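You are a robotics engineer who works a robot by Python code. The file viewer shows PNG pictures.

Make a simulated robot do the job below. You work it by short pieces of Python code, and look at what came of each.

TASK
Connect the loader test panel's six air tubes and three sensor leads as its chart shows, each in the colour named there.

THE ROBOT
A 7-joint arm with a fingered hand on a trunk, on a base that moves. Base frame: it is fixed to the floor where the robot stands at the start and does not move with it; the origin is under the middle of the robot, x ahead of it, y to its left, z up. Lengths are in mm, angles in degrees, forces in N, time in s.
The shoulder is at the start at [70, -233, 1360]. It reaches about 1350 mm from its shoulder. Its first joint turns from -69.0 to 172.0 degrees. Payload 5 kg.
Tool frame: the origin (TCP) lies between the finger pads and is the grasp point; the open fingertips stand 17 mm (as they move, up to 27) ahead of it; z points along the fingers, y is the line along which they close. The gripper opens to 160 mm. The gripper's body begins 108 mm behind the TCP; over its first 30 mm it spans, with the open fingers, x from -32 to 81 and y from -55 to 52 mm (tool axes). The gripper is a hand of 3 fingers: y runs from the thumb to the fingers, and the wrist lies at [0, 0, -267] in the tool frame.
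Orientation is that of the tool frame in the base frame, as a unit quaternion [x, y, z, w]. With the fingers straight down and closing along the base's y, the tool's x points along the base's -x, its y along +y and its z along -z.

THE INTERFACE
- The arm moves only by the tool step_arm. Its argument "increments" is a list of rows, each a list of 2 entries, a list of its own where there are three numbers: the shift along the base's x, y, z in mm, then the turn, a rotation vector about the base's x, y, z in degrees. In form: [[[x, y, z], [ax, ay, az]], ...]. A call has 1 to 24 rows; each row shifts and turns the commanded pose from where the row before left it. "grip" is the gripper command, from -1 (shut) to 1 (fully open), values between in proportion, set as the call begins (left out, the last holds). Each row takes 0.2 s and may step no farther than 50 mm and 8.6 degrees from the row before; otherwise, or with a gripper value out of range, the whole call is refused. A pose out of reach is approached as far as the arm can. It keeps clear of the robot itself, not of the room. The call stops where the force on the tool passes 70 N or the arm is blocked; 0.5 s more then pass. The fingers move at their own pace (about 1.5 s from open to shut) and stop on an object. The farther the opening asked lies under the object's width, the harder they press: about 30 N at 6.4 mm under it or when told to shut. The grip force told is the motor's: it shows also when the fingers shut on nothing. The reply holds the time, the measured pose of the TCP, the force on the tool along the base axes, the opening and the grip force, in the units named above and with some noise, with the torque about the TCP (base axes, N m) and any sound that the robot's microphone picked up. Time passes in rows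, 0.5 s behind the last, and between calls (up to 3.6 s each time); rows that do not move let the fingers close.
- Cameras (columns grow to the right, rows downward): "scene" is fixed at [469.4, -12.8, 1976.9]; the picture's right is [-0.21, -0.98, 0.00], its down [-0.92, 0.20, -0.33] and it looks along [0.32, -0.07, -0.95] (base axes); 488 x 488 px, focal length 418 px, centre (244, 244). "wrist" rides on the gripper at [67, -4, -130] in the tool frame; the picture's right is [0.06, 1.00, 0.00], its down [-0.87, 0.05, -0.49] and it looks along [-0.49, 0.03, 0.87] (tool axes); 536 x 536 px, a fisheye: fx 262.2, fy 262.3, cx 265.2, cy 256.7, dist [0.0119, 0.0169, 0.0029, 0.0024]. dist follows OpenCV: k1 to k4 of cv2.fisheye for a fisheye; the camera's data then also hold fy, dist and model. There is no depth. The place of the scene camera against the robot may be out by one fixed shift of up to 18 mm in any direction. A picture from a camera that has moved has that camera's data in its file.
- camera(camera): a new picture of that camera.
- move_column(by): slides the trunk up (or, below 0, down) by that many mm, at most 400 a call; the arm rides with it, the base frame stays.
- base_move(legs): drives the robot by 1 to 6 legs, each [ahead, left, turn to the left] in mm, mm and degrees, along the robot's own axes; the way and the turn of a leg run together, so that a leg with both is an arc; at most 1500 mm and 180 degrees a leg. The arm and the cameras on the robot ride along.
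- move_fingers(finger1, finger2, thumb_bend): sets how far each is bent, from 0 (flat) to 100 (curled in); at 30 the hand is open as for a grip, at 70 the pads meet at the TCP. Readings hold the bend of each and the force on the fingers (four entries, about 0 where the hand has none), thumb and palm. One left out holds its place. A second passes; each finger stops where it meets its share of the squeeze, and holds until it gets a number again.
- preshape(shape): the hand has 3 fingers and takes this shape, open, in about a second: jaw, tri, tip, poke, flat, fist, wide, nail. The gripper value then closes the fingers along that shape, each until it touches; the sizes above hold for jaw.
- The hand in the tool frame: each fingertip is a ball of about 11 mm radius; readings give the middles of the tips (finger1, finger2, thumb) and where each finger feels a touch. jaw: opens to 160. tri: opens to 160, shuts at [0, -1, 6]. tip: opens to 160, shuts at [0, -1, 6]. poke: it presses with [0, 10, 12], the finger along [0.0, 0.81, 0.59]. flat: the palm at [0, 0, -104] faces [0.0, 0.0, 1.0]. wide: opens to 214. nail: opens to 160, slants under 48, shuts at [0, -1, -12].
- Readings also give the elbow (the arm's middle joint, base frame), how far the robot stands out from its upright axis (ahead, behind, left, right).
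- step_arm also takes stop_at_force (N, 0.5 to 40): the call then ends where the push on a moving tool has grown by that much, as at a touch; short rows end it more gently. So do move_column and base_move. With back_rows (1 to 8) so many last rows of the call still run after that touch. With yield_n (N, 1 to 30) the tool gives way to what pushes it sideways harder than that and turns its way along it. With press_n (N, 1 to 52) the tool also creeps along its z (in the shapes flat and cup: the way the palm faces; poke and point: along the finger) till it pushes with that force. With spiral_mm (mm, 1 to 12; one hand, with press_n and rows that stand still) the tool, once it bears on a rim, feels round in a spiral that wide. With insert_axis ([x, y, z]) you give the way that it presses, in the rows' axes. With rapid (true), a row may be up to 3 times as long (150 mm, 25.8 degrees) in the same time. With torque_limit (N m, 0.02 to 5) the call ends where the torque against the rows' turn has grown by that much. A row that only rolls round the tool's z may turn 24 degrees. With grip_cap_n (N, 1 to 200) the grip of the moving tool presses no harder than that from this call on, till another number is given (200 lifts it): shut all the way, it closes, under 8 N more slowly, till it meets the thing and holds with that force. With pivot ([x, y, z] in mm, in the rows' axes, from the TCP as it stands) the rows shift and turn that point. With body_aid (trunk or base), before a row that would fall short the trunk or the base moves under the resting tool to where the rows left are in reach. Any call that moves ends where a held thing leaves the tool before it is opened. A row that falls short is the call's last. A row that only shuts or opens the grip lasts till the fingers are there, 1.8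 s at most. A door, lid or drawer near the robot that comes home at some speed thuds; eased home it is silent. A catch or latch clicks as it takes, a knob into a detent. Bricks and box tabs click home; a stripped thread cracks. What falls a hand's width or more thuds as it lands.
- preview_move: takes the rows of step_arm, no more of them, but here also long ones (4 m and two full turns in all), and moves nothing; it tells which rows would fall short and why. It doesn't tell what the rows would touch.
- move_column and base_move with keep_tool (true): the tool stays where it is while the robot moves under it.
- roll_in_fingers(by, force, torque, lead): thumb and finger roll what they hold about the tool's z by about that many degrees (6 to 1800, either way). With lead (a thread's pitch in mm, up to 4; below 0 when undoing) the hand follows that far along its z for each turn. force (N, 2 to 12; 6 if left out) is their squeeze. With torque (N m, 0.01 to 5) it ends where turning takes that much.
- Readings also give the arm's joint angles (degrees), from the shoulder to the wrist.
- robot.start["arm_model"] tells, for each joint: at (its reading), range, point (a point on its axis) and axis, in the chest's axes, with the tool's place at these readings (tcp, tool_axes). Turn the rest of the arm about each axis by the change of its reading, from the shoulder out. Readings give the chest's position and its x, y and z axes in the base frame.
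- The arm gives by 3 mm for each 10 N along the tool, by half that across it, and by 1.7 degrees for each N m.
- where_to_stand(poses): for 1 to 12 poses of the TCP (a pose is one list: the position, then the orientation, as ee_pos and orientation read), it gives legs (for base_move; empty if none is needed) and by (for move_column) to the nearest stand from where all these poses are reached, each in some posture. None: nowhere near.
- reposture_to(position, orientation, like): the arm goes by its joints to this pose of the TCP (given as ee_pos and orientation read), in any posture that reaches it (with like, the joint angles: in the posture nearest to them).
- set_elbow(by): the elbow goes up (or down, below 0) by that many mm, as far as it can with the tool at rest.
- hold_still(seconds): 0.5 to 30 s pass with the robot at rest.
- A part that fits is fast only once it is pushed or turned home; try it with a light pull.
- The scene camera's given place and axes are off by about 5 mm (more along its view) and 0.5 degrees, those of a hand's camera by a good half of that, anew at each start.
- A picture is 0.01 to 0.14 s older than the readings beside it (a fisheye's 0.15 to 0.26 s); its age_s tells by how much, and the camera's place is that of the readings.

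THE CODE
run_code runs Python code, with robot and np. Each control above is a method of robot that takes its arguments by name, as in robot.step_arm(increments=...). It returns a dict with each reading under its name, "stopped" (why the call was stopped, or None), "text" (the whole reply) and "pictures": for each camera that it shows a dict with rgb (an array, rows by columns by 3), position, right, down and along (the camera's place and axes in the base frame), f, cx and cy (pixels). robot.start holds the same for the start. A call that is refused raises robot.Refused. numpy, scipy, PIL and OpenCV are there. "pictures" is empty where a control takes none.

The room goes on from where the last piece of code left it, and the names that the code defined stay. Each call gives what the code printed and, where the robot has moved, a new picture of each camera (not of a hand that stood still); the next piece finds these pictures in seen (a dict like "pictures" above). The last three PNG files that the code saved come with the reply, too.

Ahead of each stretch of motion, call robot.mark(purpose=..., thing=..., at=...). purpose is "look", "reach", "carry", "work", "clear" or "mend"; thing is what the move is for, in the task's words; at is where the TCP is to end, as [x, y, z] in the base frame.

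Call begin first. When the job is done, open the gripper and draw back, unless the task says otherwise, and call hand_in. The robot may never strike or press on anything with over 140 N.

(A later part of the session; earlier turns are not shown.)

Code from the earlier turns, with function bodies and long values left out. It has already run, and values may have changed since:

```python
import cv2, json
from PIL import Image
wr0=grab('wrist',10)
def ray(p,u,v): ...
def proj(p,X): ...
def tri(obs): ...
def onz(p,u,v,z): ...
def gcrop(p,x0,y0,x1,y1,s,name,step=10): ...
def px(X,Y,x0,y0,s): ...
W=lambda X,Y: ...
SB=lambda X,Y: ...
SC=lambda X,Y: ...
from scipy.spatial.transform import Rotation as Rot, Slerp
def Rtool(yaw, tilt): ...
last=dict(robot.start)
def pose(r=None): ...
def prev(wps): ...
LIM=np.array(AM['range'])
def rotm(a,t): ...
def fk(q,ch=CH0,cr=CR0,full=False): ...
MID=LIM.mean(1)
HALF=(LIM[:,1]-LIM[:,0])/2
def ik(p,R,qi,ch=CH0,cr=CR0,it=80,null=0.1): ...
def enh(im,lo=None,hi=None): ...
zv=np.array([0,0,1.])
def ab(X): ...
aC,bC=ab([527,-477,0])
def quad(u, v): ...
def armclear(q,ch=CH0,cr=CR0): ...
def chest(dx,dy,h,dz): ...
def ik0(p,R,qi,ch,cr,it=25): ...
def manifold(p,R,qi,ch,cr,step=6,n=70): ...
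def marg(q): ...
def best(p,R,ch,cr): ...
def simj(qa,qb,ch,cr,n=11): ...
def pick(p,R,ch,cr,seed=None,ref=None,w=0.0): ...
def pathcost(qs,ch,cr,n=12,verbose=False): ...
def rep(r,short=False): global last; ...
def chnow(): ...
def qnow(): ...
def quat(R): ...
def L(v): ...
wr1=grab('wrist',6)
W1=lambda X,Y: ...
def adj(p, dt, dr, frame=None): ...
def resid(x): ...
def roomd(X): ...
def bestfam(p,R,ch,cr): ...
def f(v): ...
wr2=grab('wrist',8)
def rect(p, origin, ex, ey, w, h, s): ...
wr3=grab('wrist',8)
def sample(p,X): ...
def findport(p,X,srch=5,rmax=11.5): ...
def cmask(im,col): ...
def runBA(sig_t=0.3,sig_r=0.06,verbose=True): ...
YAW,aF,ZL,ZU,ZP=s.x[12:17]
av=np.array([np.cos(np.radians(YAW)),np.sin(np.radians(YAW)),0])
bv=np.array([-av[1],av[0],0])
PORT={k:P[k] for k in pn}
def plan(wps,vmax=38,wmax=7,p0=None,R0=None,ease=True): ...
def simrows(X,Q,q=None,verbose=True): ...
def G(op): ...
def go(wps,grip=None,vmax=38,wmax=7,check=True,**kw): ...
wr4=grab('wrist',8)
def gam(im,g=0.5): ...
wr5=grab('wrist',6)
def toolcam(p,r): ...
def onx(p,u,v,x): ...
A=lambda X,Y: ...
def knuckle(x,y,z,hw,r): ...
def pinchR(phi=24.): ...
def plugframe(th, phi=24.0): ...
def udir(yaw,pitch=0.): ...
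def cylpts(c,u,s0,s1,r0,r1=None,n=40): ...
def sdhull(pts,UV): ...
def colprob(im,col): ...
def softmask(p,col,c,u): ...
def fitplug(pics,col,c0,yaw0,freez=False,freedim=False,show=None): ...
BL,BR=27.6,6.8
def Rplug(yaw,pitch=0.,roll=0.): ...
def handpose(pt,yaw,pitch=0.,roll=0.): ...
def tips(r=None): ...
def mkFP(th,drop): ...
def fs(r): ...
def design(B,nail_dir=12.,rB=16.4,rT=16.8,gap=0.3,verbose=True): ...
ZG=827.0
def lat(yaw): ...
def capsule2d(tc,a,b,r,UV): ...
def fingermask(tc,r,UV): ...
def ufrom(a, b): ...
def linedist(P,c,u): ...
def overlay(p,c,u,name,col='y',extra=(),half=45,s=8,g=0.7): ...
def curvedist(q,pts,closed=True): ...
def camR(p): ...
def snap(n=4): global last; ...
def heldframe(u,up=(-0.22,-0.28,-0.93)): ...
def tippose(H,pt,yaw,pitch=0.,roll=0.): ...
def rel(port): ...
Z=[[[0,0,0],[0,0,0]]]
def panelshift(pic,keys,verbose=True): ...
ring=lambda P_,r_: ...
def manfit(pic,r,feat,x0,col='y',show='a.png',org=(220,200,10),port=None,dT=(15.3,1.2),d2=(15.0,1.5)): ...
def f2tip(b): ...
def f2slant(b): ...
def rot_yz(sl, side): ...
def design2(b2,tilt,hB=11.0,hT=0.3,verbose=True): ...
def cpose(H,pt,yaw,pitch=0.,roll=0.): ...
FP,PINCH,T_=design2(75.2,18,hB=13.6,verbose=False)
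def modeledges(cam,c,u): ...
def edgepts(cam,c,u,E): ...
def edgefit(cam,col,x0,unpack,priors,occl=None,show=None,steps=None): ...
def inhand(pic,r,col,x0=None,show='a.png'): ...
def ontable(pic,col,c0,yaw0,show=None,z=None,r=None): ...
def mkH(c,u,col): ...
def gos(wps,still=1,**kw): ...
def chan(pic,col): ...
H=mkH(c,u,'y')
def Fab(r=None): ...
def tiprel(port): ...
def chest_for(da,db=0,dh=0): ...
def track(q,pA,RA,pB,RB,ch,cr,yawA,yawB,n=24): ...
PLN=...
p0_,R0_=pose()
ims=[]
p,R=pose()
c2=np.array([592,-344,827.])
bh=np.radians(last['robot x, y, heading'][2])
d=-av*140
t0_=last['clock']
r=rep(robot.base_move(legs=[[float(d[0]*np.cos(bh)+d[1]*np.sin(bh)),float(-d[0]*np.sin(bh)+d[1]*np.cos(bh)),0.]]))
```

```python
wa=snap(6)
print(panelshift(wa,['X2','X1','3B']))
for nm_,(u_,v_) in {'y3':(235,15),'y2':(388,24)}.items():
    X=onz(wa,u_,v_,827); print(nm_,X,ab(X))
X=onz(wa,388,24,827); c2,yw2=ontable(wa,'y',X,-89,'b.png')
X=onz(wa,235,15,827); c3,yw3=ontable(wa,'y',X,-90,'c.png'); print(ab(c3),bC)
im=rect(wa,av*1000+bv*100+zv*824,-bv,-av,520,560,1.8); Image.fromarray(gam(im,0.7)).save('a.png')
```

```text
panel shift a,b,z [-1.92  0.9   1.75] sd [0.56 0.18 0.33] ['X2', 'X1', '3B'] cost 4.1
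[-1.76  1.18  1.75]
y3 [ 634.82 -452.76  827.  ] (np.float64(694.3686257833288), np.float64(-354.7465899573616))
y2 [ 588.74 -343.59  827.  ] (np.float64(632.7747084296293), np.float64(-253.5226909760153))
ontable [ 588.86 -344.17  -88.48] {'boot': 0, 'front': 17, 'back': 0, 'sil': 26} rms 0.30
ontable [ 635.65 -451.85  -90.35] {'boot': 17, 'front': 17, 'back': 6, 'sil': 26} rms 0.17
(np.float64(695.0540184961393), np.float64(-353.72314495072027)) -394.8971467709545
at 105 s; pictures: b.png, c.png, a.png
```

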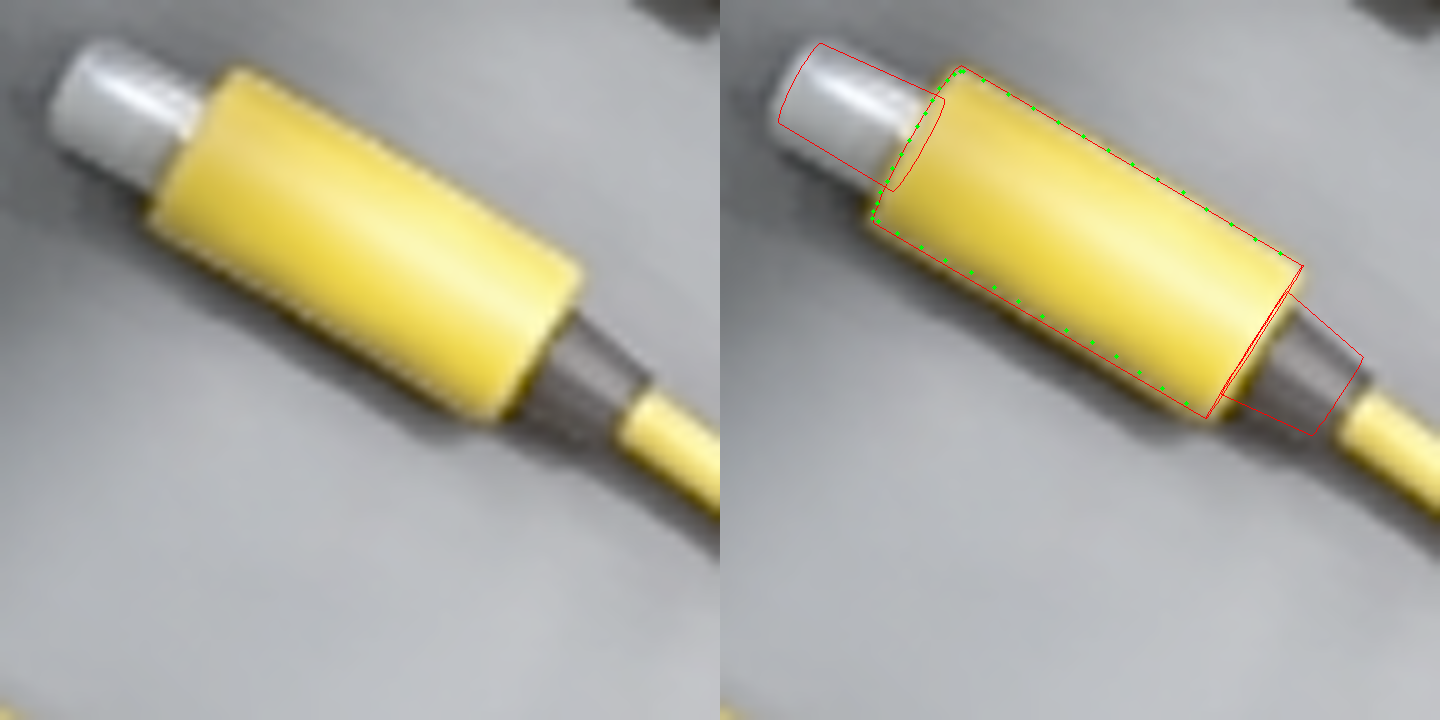

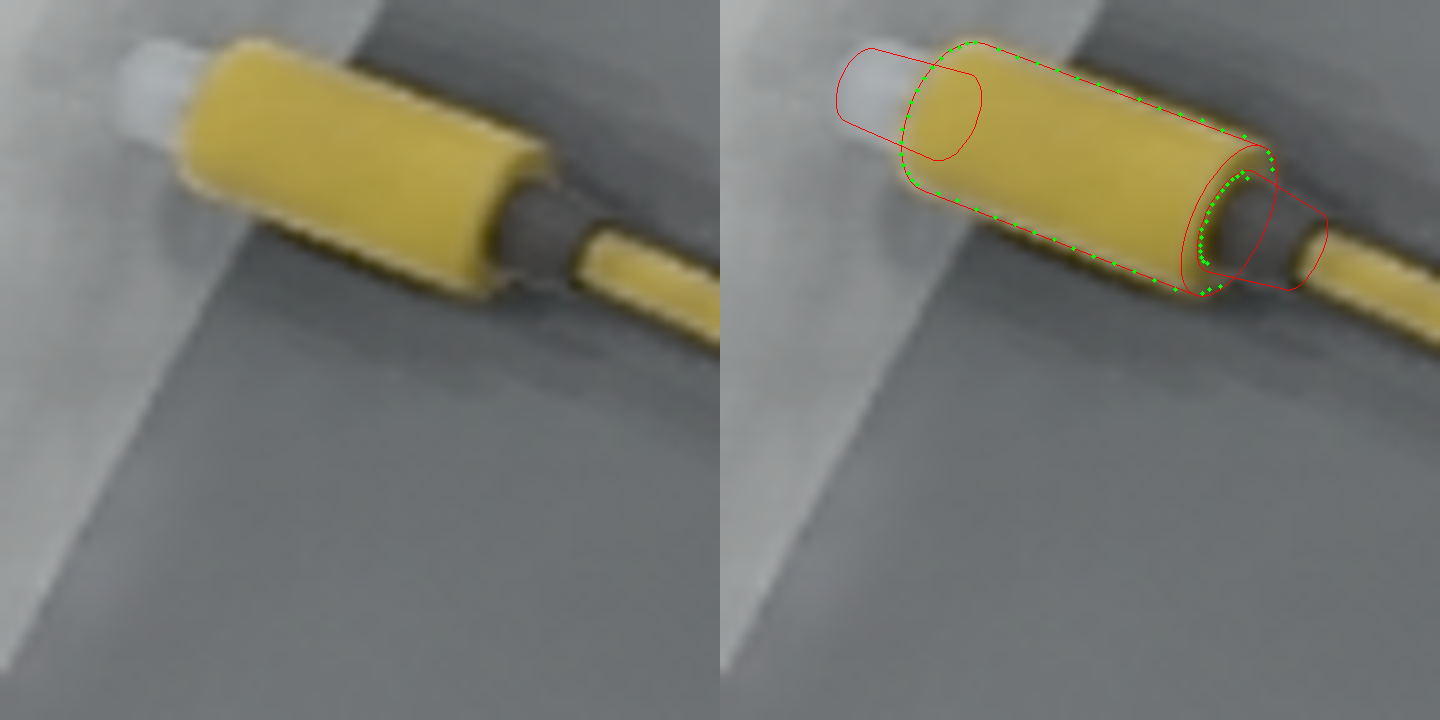

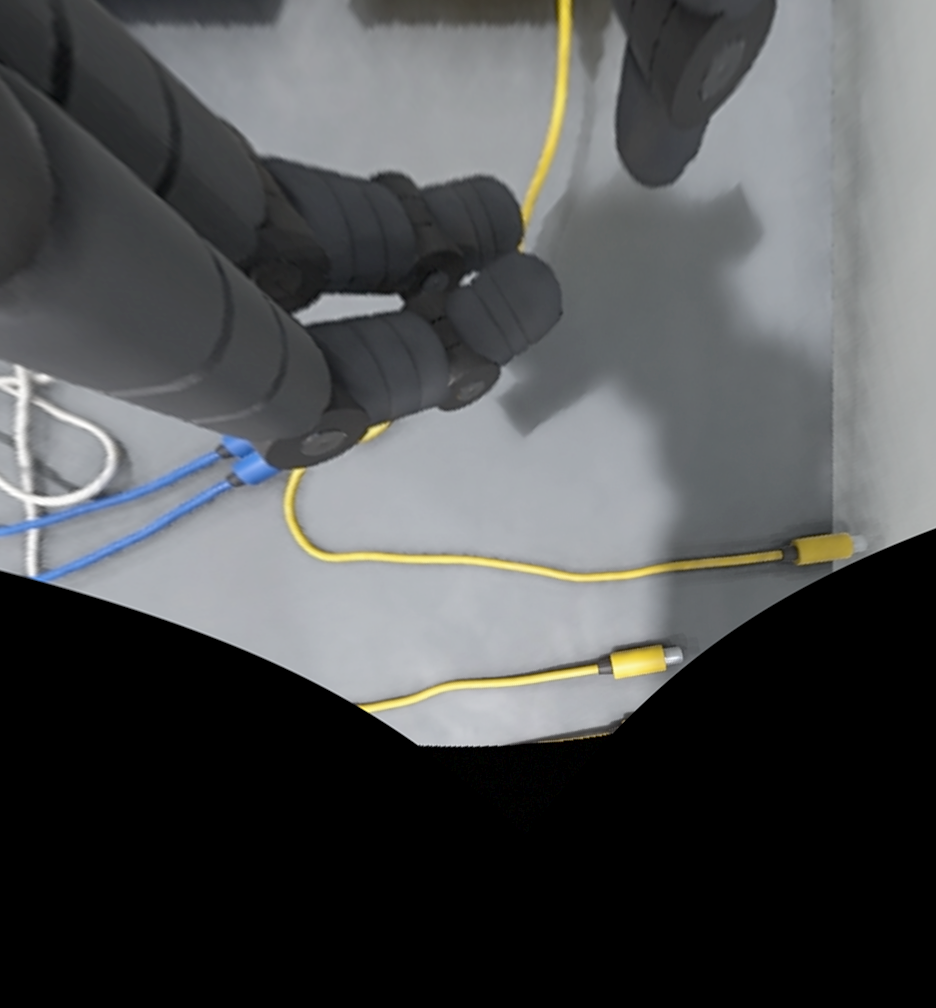

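```python
def gpose(c,yaw,dz=0.,back=7.5,side=2.,pitch=0.,roll=0.):
    g=np.array(c,float)-udir(yaw)*back+lat(yaw)*side; g[2]=ZG+dz
    return handpose(g,yaw+1,pitch,roll)
def yawnow():
    u=(pose()[1]@FP)[:,0]; return np.degrees(np.arctan2(u[1],u[0]))
c2=np.array([590.,-344.2,827]); yw2=-88.5
p,R=pose(); pg,Rg=gpose(c2,yw2,26)
pm=(p+pg)/2; pm[2]=p[2]-12
r=gos([(pm,Rplug((yawnow()+yw2)/2)@FP.T),(pg,Rg)],still=0)
r=rep(robot.move_fingers(finger2=75)); fs(r)
wa=snap(4); c2,yw2=ontable(wa,'y',c2,yw2,'a.png',r=last)
```

```text
sim end q [  23.   15.  -11.   80.    0. -113.  -28.] min margin 2 min clear 97 rows 14
ee_pos [599.0, -325.5, 855.3] | contact_force [0.1, 0.1, -0.1] | moment [-0.04, -0.02, -0.02] | opening 41.1 | grip_force 0.1 | joint angles [22.5, 14.8, -10.9, 80.4, -1.0, -113.7, -27.5] | elbow [134.5, -297.6, 1050.7]  
     ["joints allow a turn about the tool's z of: [220.0, -160.0]"]
ee_pos [599.2, -325.2, 855.5] | contact_force [-0.4, 0.4, -0.5] | moment [0.01, -0.01, 0.0] | opening 40.9 | grip_force 0.0 | joint angles [22.5, 14.8, -10.9, 80.5, -1.1, -113.7, -27.5] | elbow [134.5, -297.6, 1050.7]  
     ['mean force: [-0.09, 0.45, -0.05]']
   tips [[15.6, 14.8, -10.8], [-14.6, -0.1, -0.8], [-0.4, -36.3, 4.9]] [72.0, 75.0, 58.0] ff [0.1, 0.1, 0.0, 0.1, 0.0, 0.1] dist 39.3
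ontable [ 591.01 -343.4   -89.01] {'boot': 17, 'front': 17, 'back': 2, 'sil': 26} rms 0.35
at 109 s; pictures: scene, wrist, a.png
```

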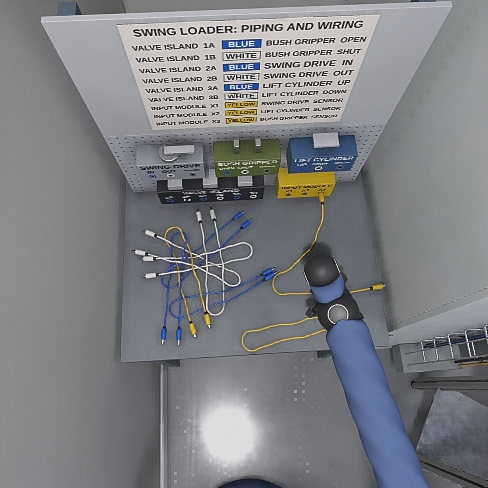

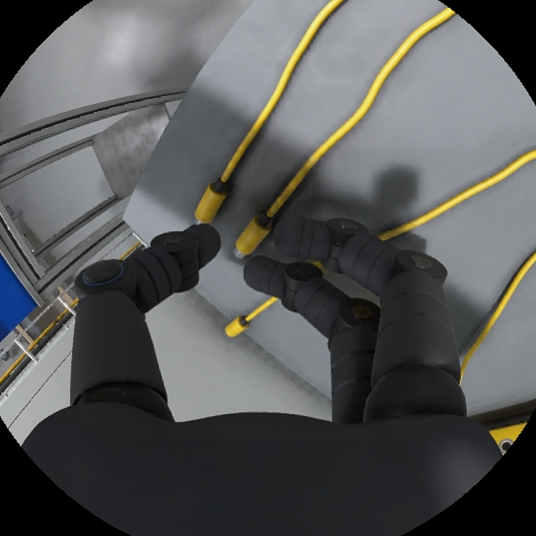

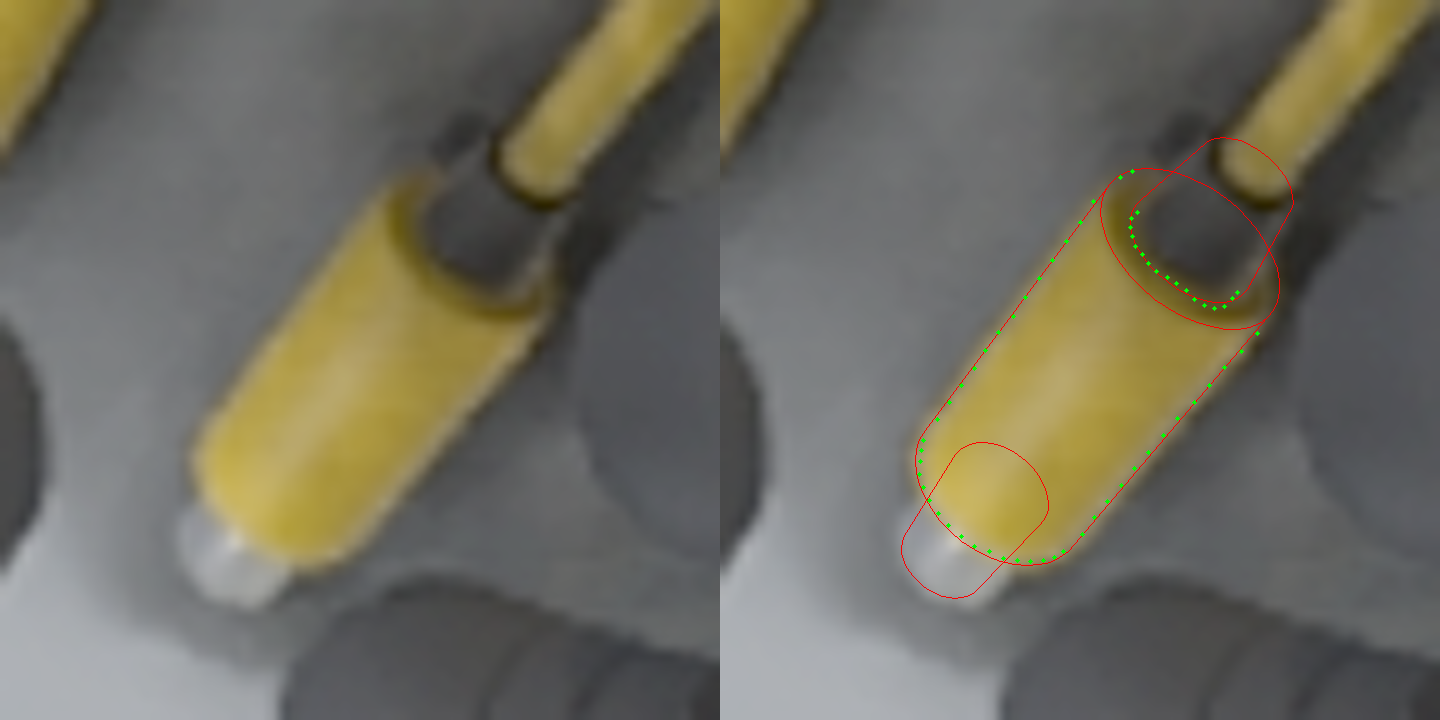

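```python
def descend(c,yaw,**kw):
    pg,Rg=gpose(c,yaw,0,**kw); p,R=pose()
    mid=pg+(p-pg)*np.array([0.15,0.15,0.5])
    r=gos([(mid,Rg),(pg,Rg)],still=1,vmax=8,stop_at_force=3.0); fs(r); print('   z err',pose()[0][2]-pg[2]); return r
def closep():
    r=rep(robot.move_fingers(thumb_bend=64)); fs(r)
    r=rep(robot.move_fingers(finger2=78.5)); fs(r); return r
r=descend(c2,yw2)
wa=snap(3); overlay(wa,c2,udir(yw2),'b.png')
```

```text
sim end q [  22.   14.  -11.   77.   -1. -111.  -27.] min margin 2 min clear 154 rows 6
ee_pos [599.3, -322.8, 830.5] | contact_force [0.2, 0.4, 0.1] | moment [-0.02, 0.0, 0.02] | opening 40.9 | grip_force 0.1 | joint angles [22.2, 14.5, -11.5, 78.3, -0.7, -111.2, -26.5] | elbow [134.2, -295.1, 1048.7]  
     ["joints allow a turn about the tool's z of: [230.0, -180.0]"]
   tips [[15.6, 14.8, -10.8], [-14.6, -0.1, -0.8], [-0.4, -36.3, 4.9]] [72.0, 75.0, 58.0] ff [0.1, 0.0, 0.0, 0.1, 0.1, 0.1] dist 39.3
   z err 1.0768193896640241
at 111 s; pictures: scene, wrist, b.png
```

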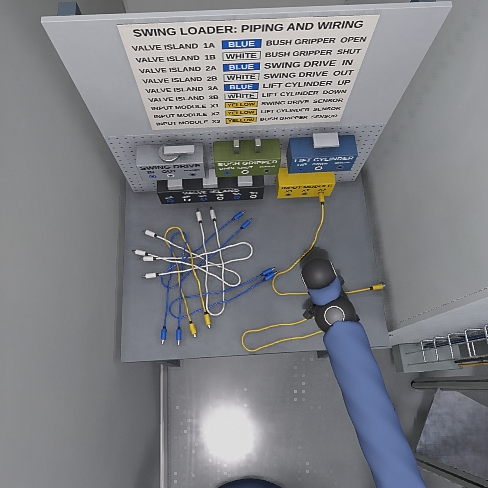

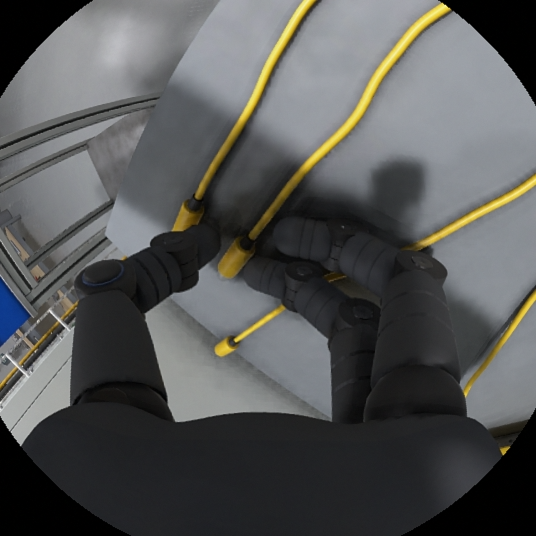

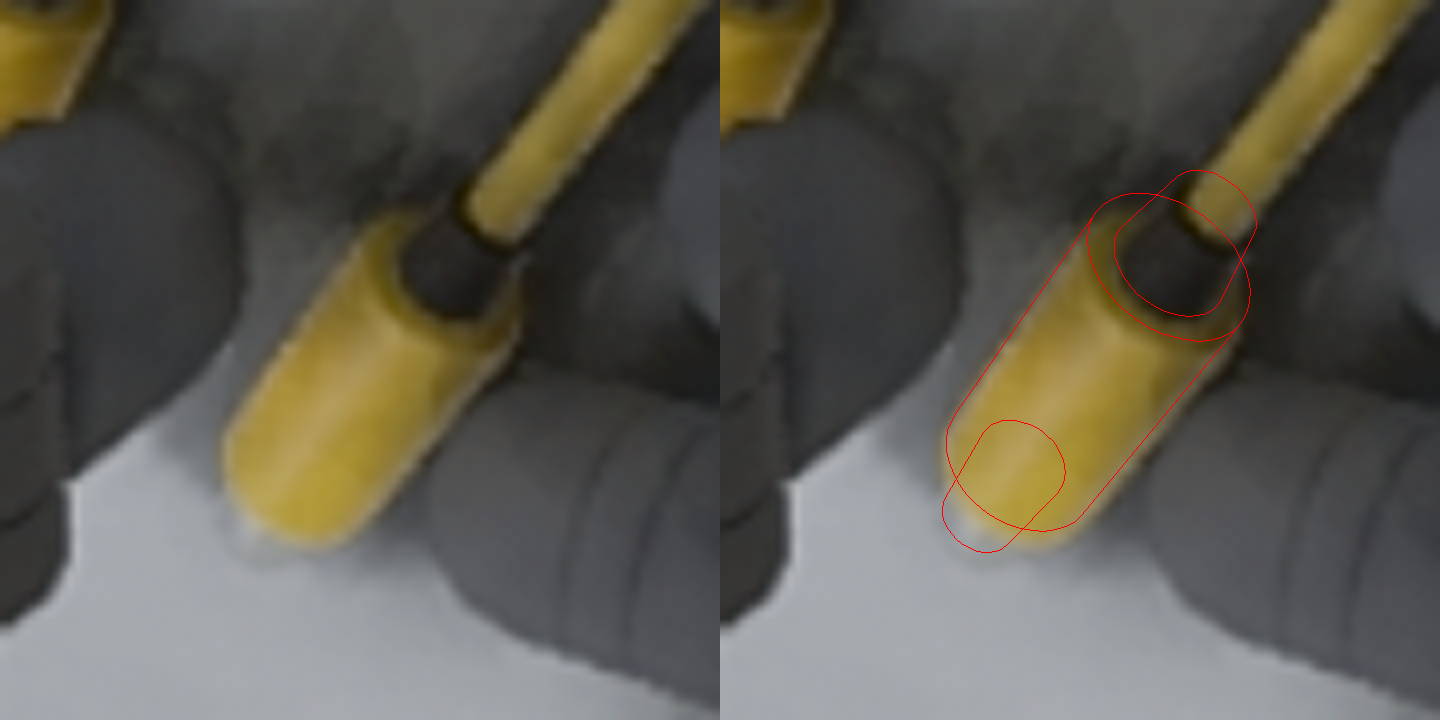

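```python
r=rep(robot.step_arm(increments=[[[0,0,-0.8],[0,0,0]]]*3,stop_at_force=2.0)); fs(r)
closep()
robot.mark(purpose='carry',thing='second yellow sensor lead plug to INPUT MODULE X2',at=L(tippose(H,PORT['X2'],YAW)[0]))
p,R=pose()
r=gos([(p+zv*26,R)],still=1,vmax=10); fs(r)
wa=snap(4); c,u,xh=inhand(wa,last,'y')
```

```text
ee_pos [599.1, -323.2, 831.0] | contact_force [0.3, 0.4, 1.3] | moment [0.03, 0.02, 0.0] | opening 40.8 | grip_force 0.3 | joint angles [22.1, 14.5, -11.4, 78.4, -0.7, -111.1, -26.6] | elbow [132.0, -298.4, 1050.0] | STOP stopped in row 3: the force on the tool changed by as much as was asked; the commanded pose now lies on the row's line, as far along as the tool got
     ['touch: [[17.1, 44.2, -9.0], -, -]', "joints allow a turn about the tool's z of: [230.0, -180.0]", "stopped in row 3: the force on the tool changed by as much as was asked; the commanded pose now lies on the row's line, as far along as the tool got"]
   tips [[15.6, 14.8, -10.8], [-14.6, -0.1, -0.8], [-0.4, -36.3, 4.9]] [72.0, 75.0, 58.0] ff [0.9, 0.0, 0.0, 0.1, 0.1, 0.0] dist 39.3
ee_pos [598.3, -323.4, 830.9] | contact_force [-0.2, -1.2, 3.2] | moment [-0.02, 0.06, -0.01] | opening 28.8 | grip_force 7.1 | joint angles [22.2, 14.6, -11.5, 78.4, -0.7, -111.3, -26.5] | elbow [131.7, -297.6, 1049.7]  
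     ['mean force: [-0.66, -0.69, 2.11]', 'touch: [-, [-8.9, -2.9, 10.1], [-3.3, -14.5, 8.1]]']
   tips [[15.6, 14.8, -10.8], [-15.3, 1.7, -0.9], [0.4, -22.9, 5.3]] [72.0, 74.0, 65.0] ff [0.0, 6.0, 0.0, 0.1, 8.2, 0.0] dist 29.8
ee_pos [599.1, -322.8, 829.9] | contact_force [0.2, 0.2, 0.7] | moment [0.07, -0.05, 0.02] | opening 31.0 | grip_force 7.6 | joint angles [22.2, 14.5, -11.4, 78.2, -0.5, -111.4, -26.3] | elbow [135.0, -294.5, 1046.6]  
     ['mean force: [-0.49, -0.36, 1.4]', 'touch: [[17.1, 43.9, -6.5], [-8.5, -4.4, 9.1], [-3.7, -16.8, 6.1]]']
   tips [[15.6, 14.8, -10.8], [-15.1, 1.6, -2.4], [-0.3, -26.3, 4.7]] [72.0, 75.0, 63.0] ff [1.1, 7.4, 0.0, 0.0, 7.4, 0.1] dist 32.4
sim end q [  23.   14.  -11.   79.   -1. -113.  -27.] min margin 2 min clear 155 rows 5
ee_pos [599.2, -323.0, 856.9] | contact_force [0.5, -0.1, 1.1] | moment [0.01, 0.01, 0.0] | opening 27.8 | grip_force 11.3 | joint angles [22.5, 14.7, -10.9, 80.6, -0.8, -114.1, -26.6] | elbow [135.6, -299.3, 1050.6]  
     ['touch: [-, [-9.0, -1.6, 9.5], [-3.9, -12.5, 6.5]]', "joints allow a turn about the tool's z of: [220.0, -160.0]"]
   tips [[15.1, 16.0, -10.1], [-15.9, 3.4, -1.5], [0.1, -20.5, 4.0]] [72.0, 74.0, 64.0] ff [0.0, 11.0, 0.0, 0.0, 11.2, 0.1] dist 29.3
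inhand c [-14.98 -12.76  14.17] phi,tilt [31.35 16.08] sd [0.64 0.12 1.01 0.69 0.67] dT 16.2 d2 19.3 s_T -25.1 s_2 -25.5 tip [-35.33 -25.16  21.04] {'boot': 6, 'front': 11, 'back': 2, 'sil': 12} rms 0.15
at 117 s; pictures: scene, wrist, a.png
```

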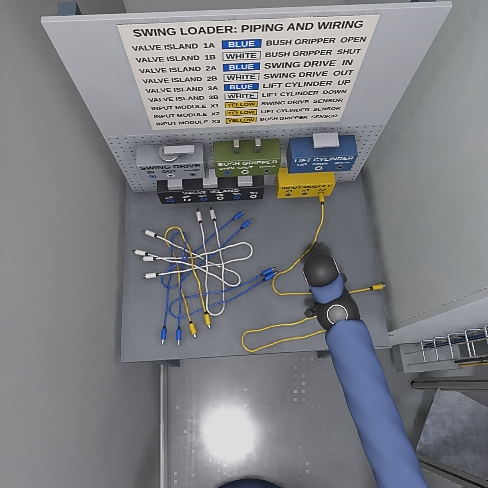

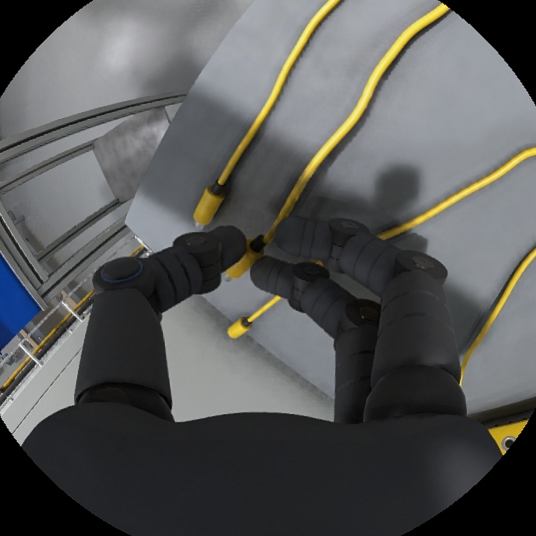

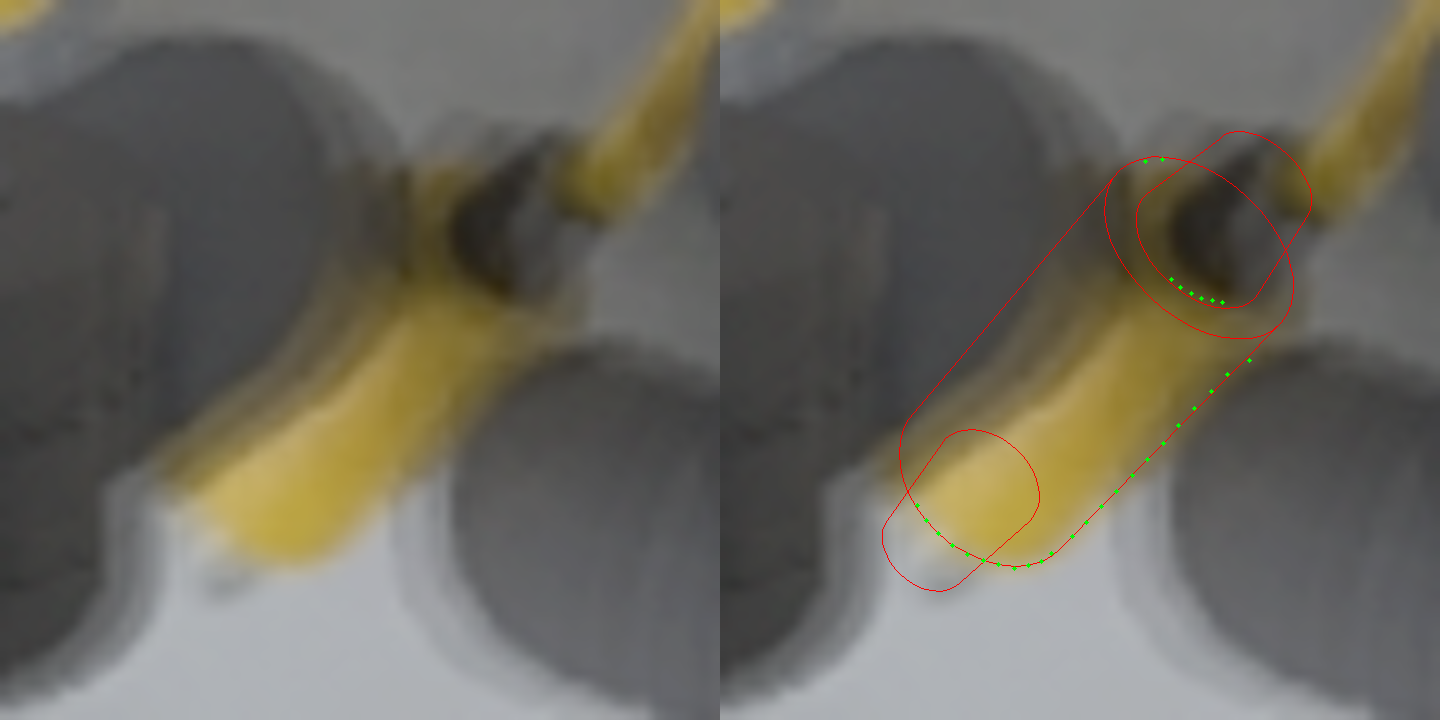

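```python
r=robot.camera(camera='wrist'); print(r['text'])
r=rep(robot.hold_still(seconds=0.5)); fs(r)
wa=snap(3); c,u,xh=inhand(wa,last,'y')
```

```text
taken
ee_pos [599.3, -322.9, 857.0] | contact_force [0.0, -0.3, 0.0] | moment [0.03, 0.01, 0.0] | opening 25.0 | grip_force 11.6 | joint angles [22.5, 14.7, -11.0, 80.6, -0.8, -114.1, -26.6] | elbow [135.6, -299.3, 1050.6]  
     ['mean force: [0.05, -0.21, 0.08]', 'touch: [-, [-9.6, 1.6, 8.8], [-4.4, -11.1, 4.7]]']
   tips [[14.8, 17.2, -10.3], [-15.4, 5.3, 0.5], [0.4, -17.7, 2.8]] [71.0, 73.0, 64.0] ff [0.0, 11.7, 0.1, 0.1, 11.8, 0.1] dist 28.0
inhand c [-13.83  -9.89  11.76] phi,tilt [37.95 14.67] sd [0.62 0.11 0.99 0.48 0.7 ] dT 16.5 d2 15.7 s_T -22.3 s_2 -24.5 tip [-32.74 -24.65  18.04] {'boot': 17, 'front': 9, 'back': 5, 'sil': 8} rms 0.20
at 117 s; pictures: scene, wrist, a.png
```

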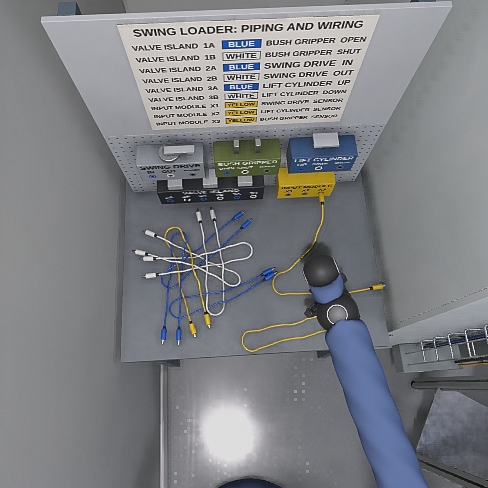

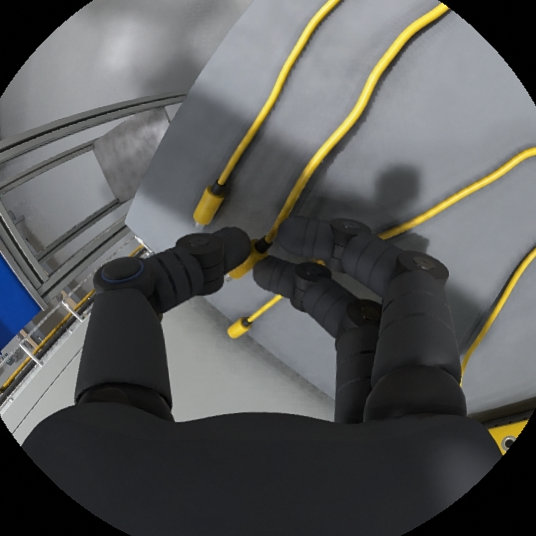

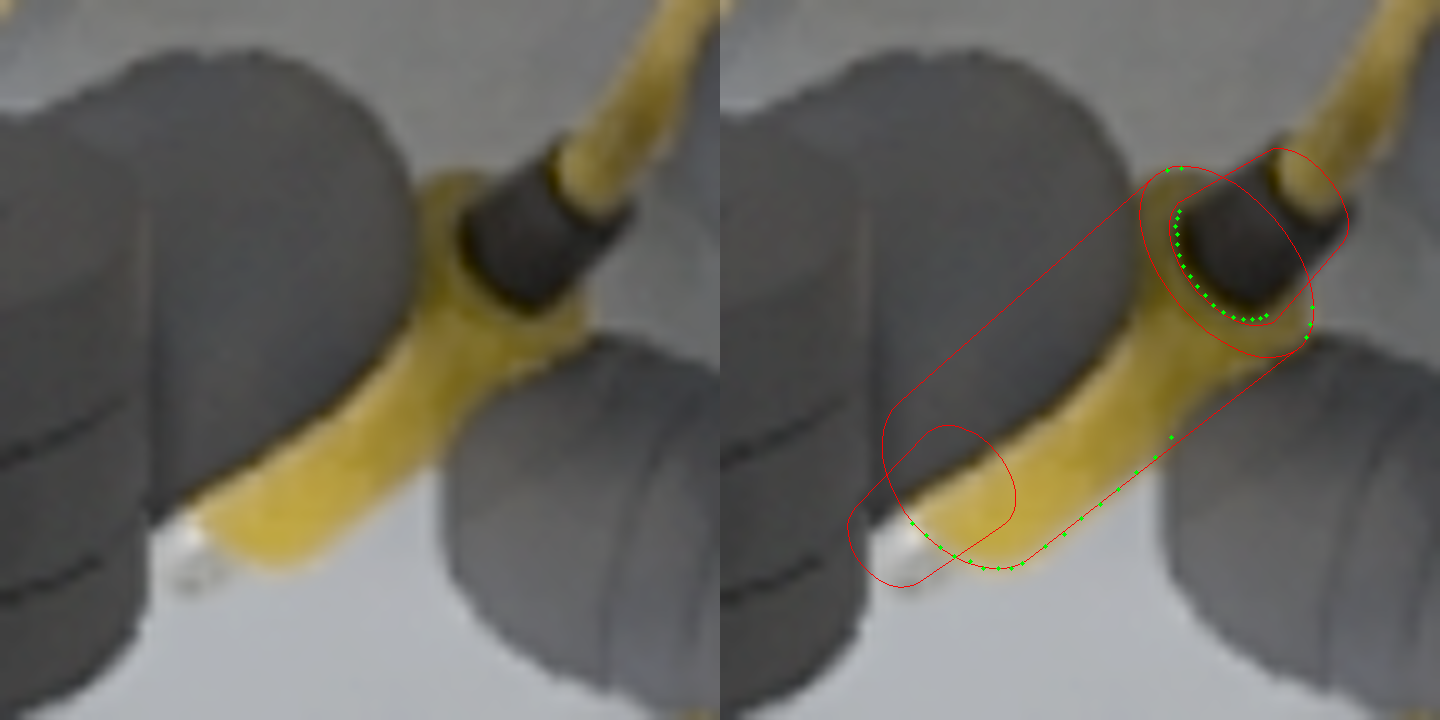

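```python
def P3(a,b,z): return av*a+bv*b+zv*z
H=mkH(c,u,'y'); port=PORT['X2']
p,R=pose(); t0=p+R@H['tip']; print(ab(t0),t0)
wps=[tippose(H,P3(700,-215,885),-62),tippose(H,P3(850,-165,885),-22),tippose(H,port-av*25,YAW)]
r=gos(wps,still=2,vmax=32,wmax=6); fs(r)
wa=snap(3); c,u,xh=inhand(wa,last,'y',x0=xh); H=mkH(c,u,'y'); rel(port); sh=panelshift(wa,['X2','X1'])
```

```text
(np.float64(639.1977646905328), np.float64(-275.71079965570954)) [ 591.84 -366.49  852.89]
sim end q [ 45.  14. -13.  48. -33. -76. -85.] min margin 2 min clear 73 rows 18
ee_pos [869.5, -302.7, 880.2] | contact_force [-0.1, 0.5, -0.5] | moment [0.0, -0.01, -0.02] | opening 25.1 | grip_force 13.1 | joint angles [44.1, 14.2, -12.6, 50.3, -35.1, -76.8, -83.8] | elbow [301.5, -290.4, 1174.2]  
     ['mean force: [0.19, -0.22, -0.37]', 'touch: [-, [-9.0, 0.7, 9.1], [-3.9, -10.4, 5.1]]', "joints allow a turn about the tool's z of: [360.0, -190.0]"]
   tips [[15.0, 18.0, -9.3], [-15.4, 5.3, 0.5], [-0.4, -17.4, 1.2]] [71.0, 73.0, 64.0] ff [0.0, 12.5, 0.0, 0.0, 12.0, 0.0] dist 27.2
inhand c [-13.75  -9.44  10.8 ] phi,tilt [36.39 12.95] sd [0.55 0.14 0.91 0.58 0.82] dT 16.4 d2 15.3 s_T -21.8 s_2 -23.3 tip [-33.21 -23.78  16.36] {'boot': 17, 'front': 5, 'back': 6, 'sil': 7} rms 0.19
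   tip rel. port: along -25.9 left -0.9 up 1.1 | yaw 1.8 pitch 1.6
   panel shift a,b,z [-0.28  0.31 -0.15] sd [0.92 0.32 0.72] ['X1'] cost 0.1
at 121 s; pictures: scene, wrist, a.png
```

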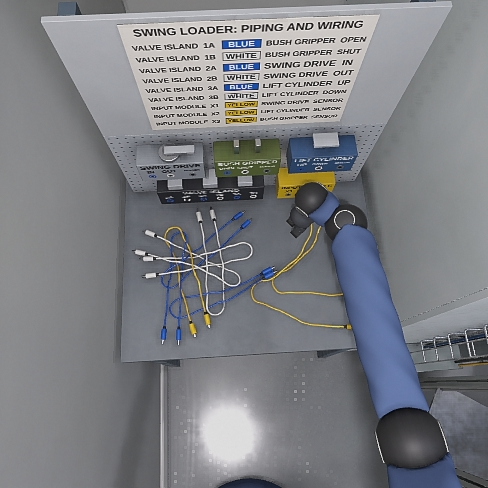

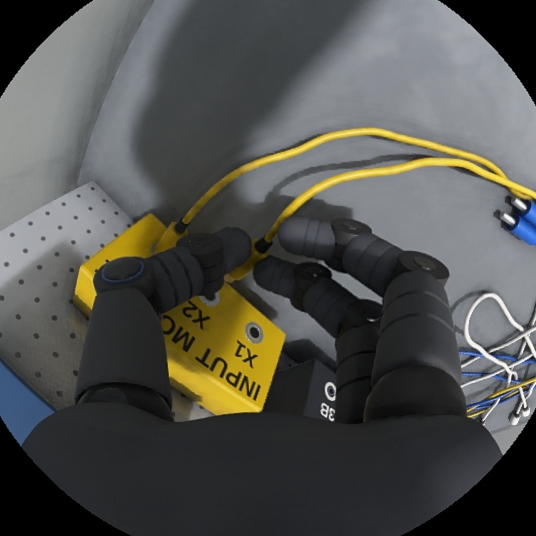

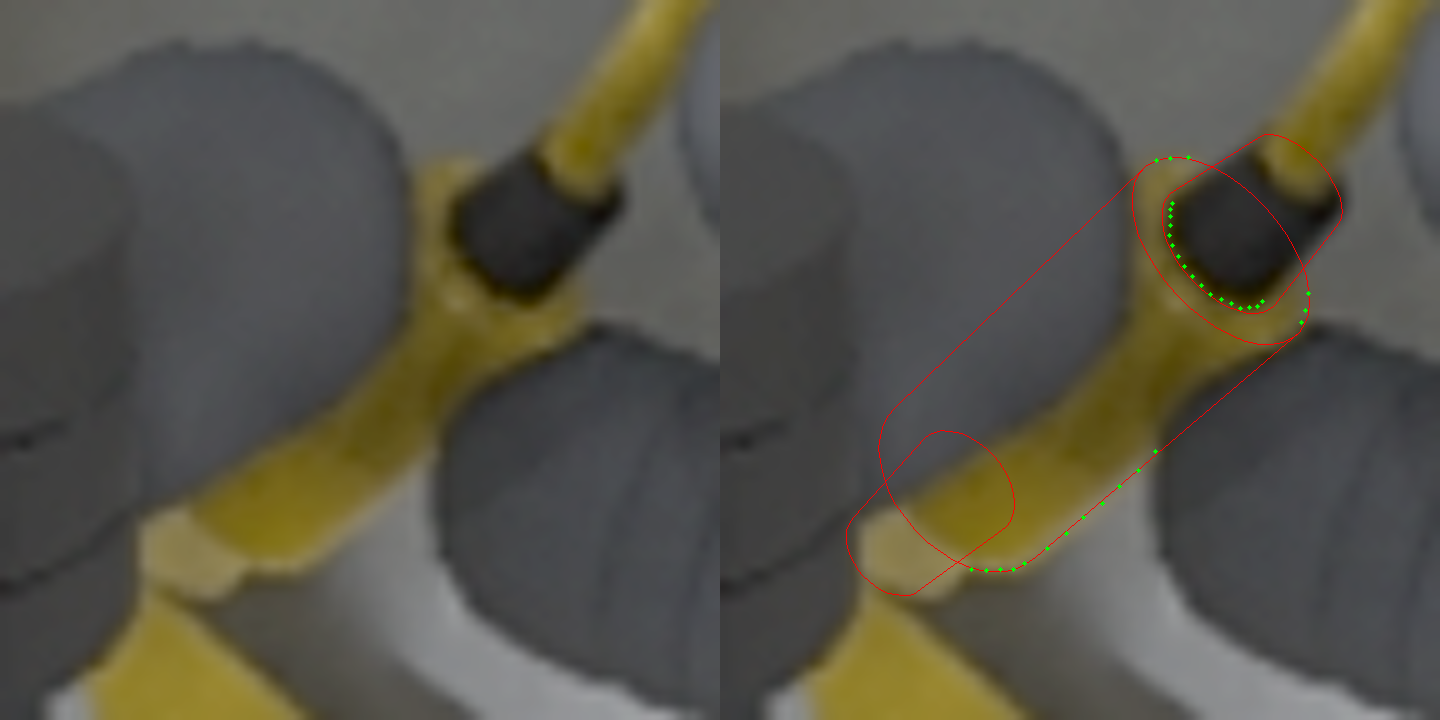

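```python
def midtips(r=None):
    r=r or last; return (np.array(r['fingertips'][1])+np.array(r['fingertips'][2]))/2
def linkclear(port):
    p,R=pose(); yT=last['fingertips'][2][1]; lk=np.array([-10.5,np.interp(yT,[-36,-22,-12],[-62,-53,-47]),-34])
    return -((p+R@lk-port)@av)
RP=Rplug(YAW)@heldframe(ufrom(32.5,18.5),FP[:,2]).T
def enter(port,H,sh=np.zeros(3),depth=8.,force=5.):
    global Cp,mid0
    mid0=midtips(); Cp=H['c']+H['u']*((mid0-H['c'])@H['u']); Lp=(H['tip']-Cp)@H['u']
    pt=port+sh-av*(sh@av)
    p,R=pose(); gap=-(p+R@H['tip']-port)@av
    w1=tippose(H,pt-av*5,YAW); w2=tippose(H,pt+av*1.5,YAW); w3=(pt+av*(depth-Lp)-RP@Cp,RP)
    rows1,X,Q=plan([w1],vmax=5,wmax=2,ease=False)
    rows2,X,Q=plan([w2],vmax=3.3,wmax=2,p0=w1[0],R0=w1[1],ease=False)
    rows3,X,Q=plan([w3],vmax=1.7,wmax=2,p0=w2[0],R0=w2[1],ease=False)
    r=rep(robot.step_arm(increments=rows1+rows2+rows3+Z,stop_at_force=force)); fs(r); Fab(r)
    return r
def axisrel(port):
    p,R=pose(); w_=p+R@(Cp+midtips()-mid0)-port; Lp=(H['tip']-Cp)@H['u']
    print('   pinch rel. axis a,b,z',np.array([w_@av,w_@bv,w_[2]]).round(1),'depth if no slip %.1f'%(w_@av+Lp),'link clear %.1f'%linkclear(port),'turn left %.1f'%np.degrees(Rot.from_matrix(RP@R.T).magnitude()))
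    return w_
robot.mark(purpose='work',thing='second yellow sensor lead plug into INPUT MODULE X2',at=L(tippose(H,port+av*11,YAW)[0]))
r=enter(port,H,sh*0.5)
wa=snap(3); axisrel(port); tiprel(port) if 'touch' in last else 0
overlay(wa,port-av*(BL/2+5),av,'a.png','y',extra=[ring(port,9.6)])
```

```text
ee_pos [902.8, -304.5, 879.2] | contact_force [0.9, -0.6, -0.9] | moment [0.02, 0.0, 0.01] | opening 24.2 | grip_force 12.9 | joint angles [47.2, 14.4, -19.3, 45.2, -27.7, -71.7, -82.1] | elbow [315.4, -290.3, 1193.9] | STOP stopped in row 12: the force on the tool changed by as much as was asked; the commanded pose now lies on the row's line, as far along as the tool got
     ['touch: [-, [-9.3, 2.2, 8.9], [-4.1, -9.0, 4.6]]', "joints allow a turn about the tool's z of: [360.0, -190.0]", "stopped in row 12: the force on the tool changed by as much as was asked; the commanded pose now lies on the row's line, as far along as the tool got"]
   tips [[15.0, 18.0, -9.3], [-15.4, 5.3, 0.5], [0.3, -17.4, 1.3]] [71.0, 73.0, 65.0] ff [0.0, 13.6, 0.0, 0.1, 12.2, 0.0] dist 27.6
   F mean a,b,z [ 1.  -0.5 -0.9] now [ 1.  -0.5 -0.9]
   pinch rel. axis a,b,z [-25.8   1.6  -1.2] depth if no slip 7.7 link clear 11.8 turn left 1.1
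    f2 [-26.3  16.    4.8] th [-26.8 -11.3   9.2] touch [-27.    8.4  -3. ] touch [-26.7  -2.7   4. ]
at 124 s; pictures: scene, wrist, a.png
```

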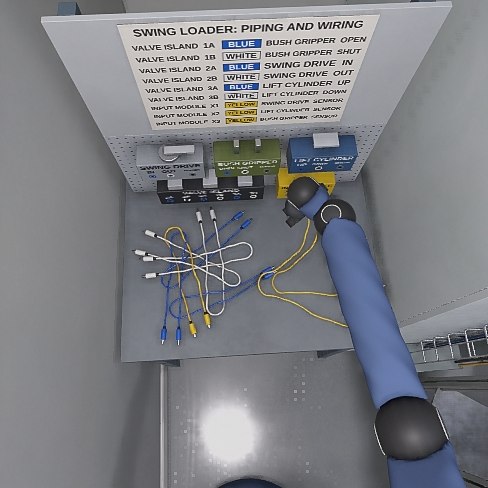

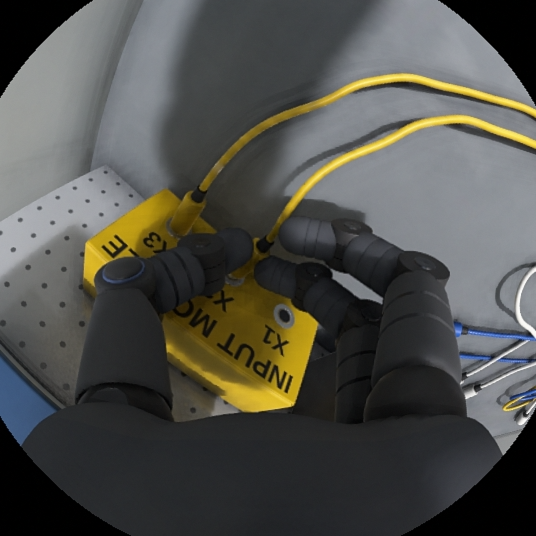

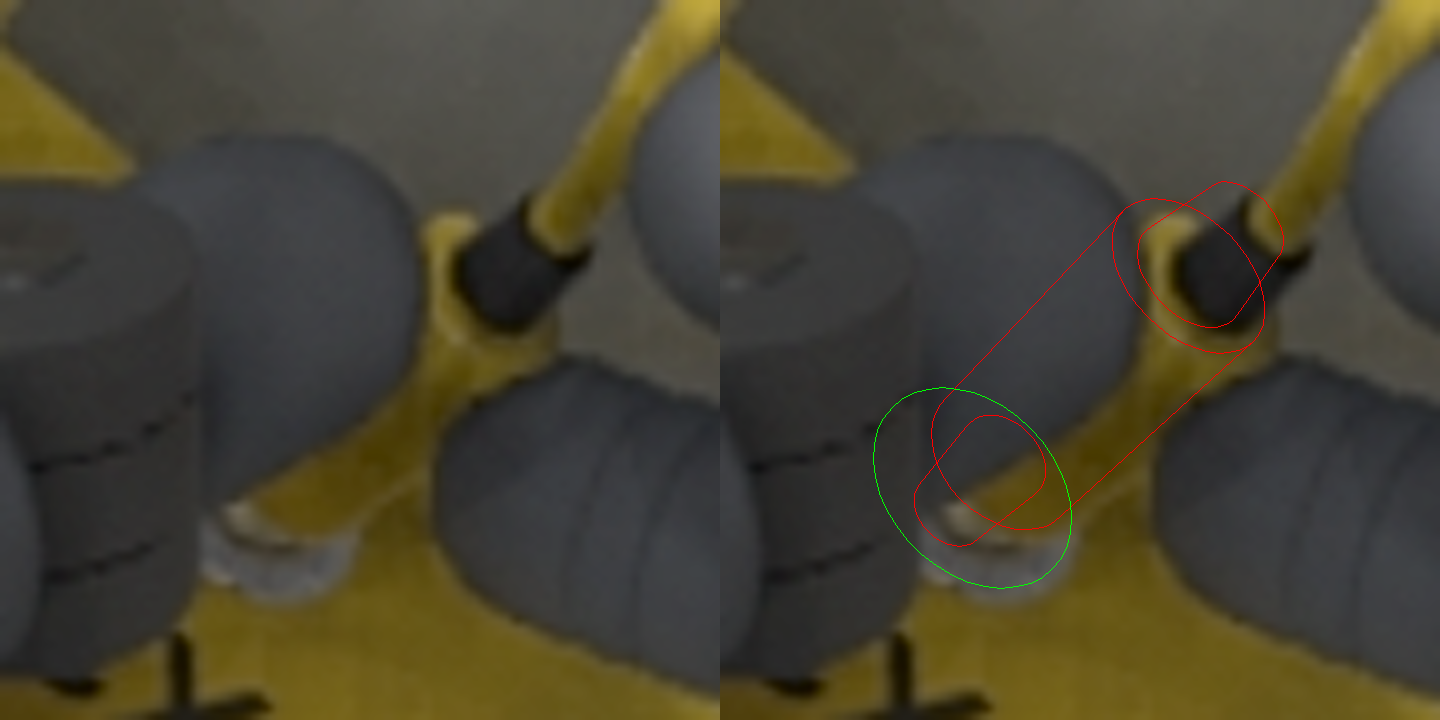

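```python
r=rep(robot.move_fingers(thumb_bend=67,finger2=80)); fs(r); Fab(r)
wa=snap(1); axisrel(port); tiprel(port)
overlay(wa,port-av*(BL/2+4),av,'a.png','y',extra=[ring(port,9.6)])
```

```text
ee_pos [902.1, -304.0, 880.6] | contact_force [0.3, -0.5, 0.3] | moment [0.01, 0.0, -0.04] | opening 24.1 | grip_force 0.0 | joint angles [47.0, 14.4, -19.2, 45.6, -27.8, -71.9, -82.1] | elbow [319.0, -292.4, 1191.5]  
     ['mean force: [-0.42, -0.36, 0.75]']
   tips [[15.1, 15.9, -9.9], [-15.0, -10.2, -10.5], [-0.2, -17.4, 3.4]] [72.0, 81.0, 67.0] ff [0.0, 0.0, 0.0, 0.0, 0.1, 0.1] dist 21.5
   F mean a,b,z [-0.4 -0.4  0.8] now [ 0.4 -0.5  0.3]
   pinch rel. axis a,b,z [-24.3  -3.9   6.9] depth if no slip 9.3 link clear 13.1 turn left 1.0
Traceback (most recent call last):
  File "code105", line 2, in <module>
    wa=snap(1); axisrel(port); tiprel(port)
                               ~~~~~~^^^^^^
  File "code89", line 7, in tiprel
    for t in last['touch'][1:]:
             ~~~~^^^^^^^^^
KeyError: 'touch'
at 126 s; pictures: scene, wrist
```

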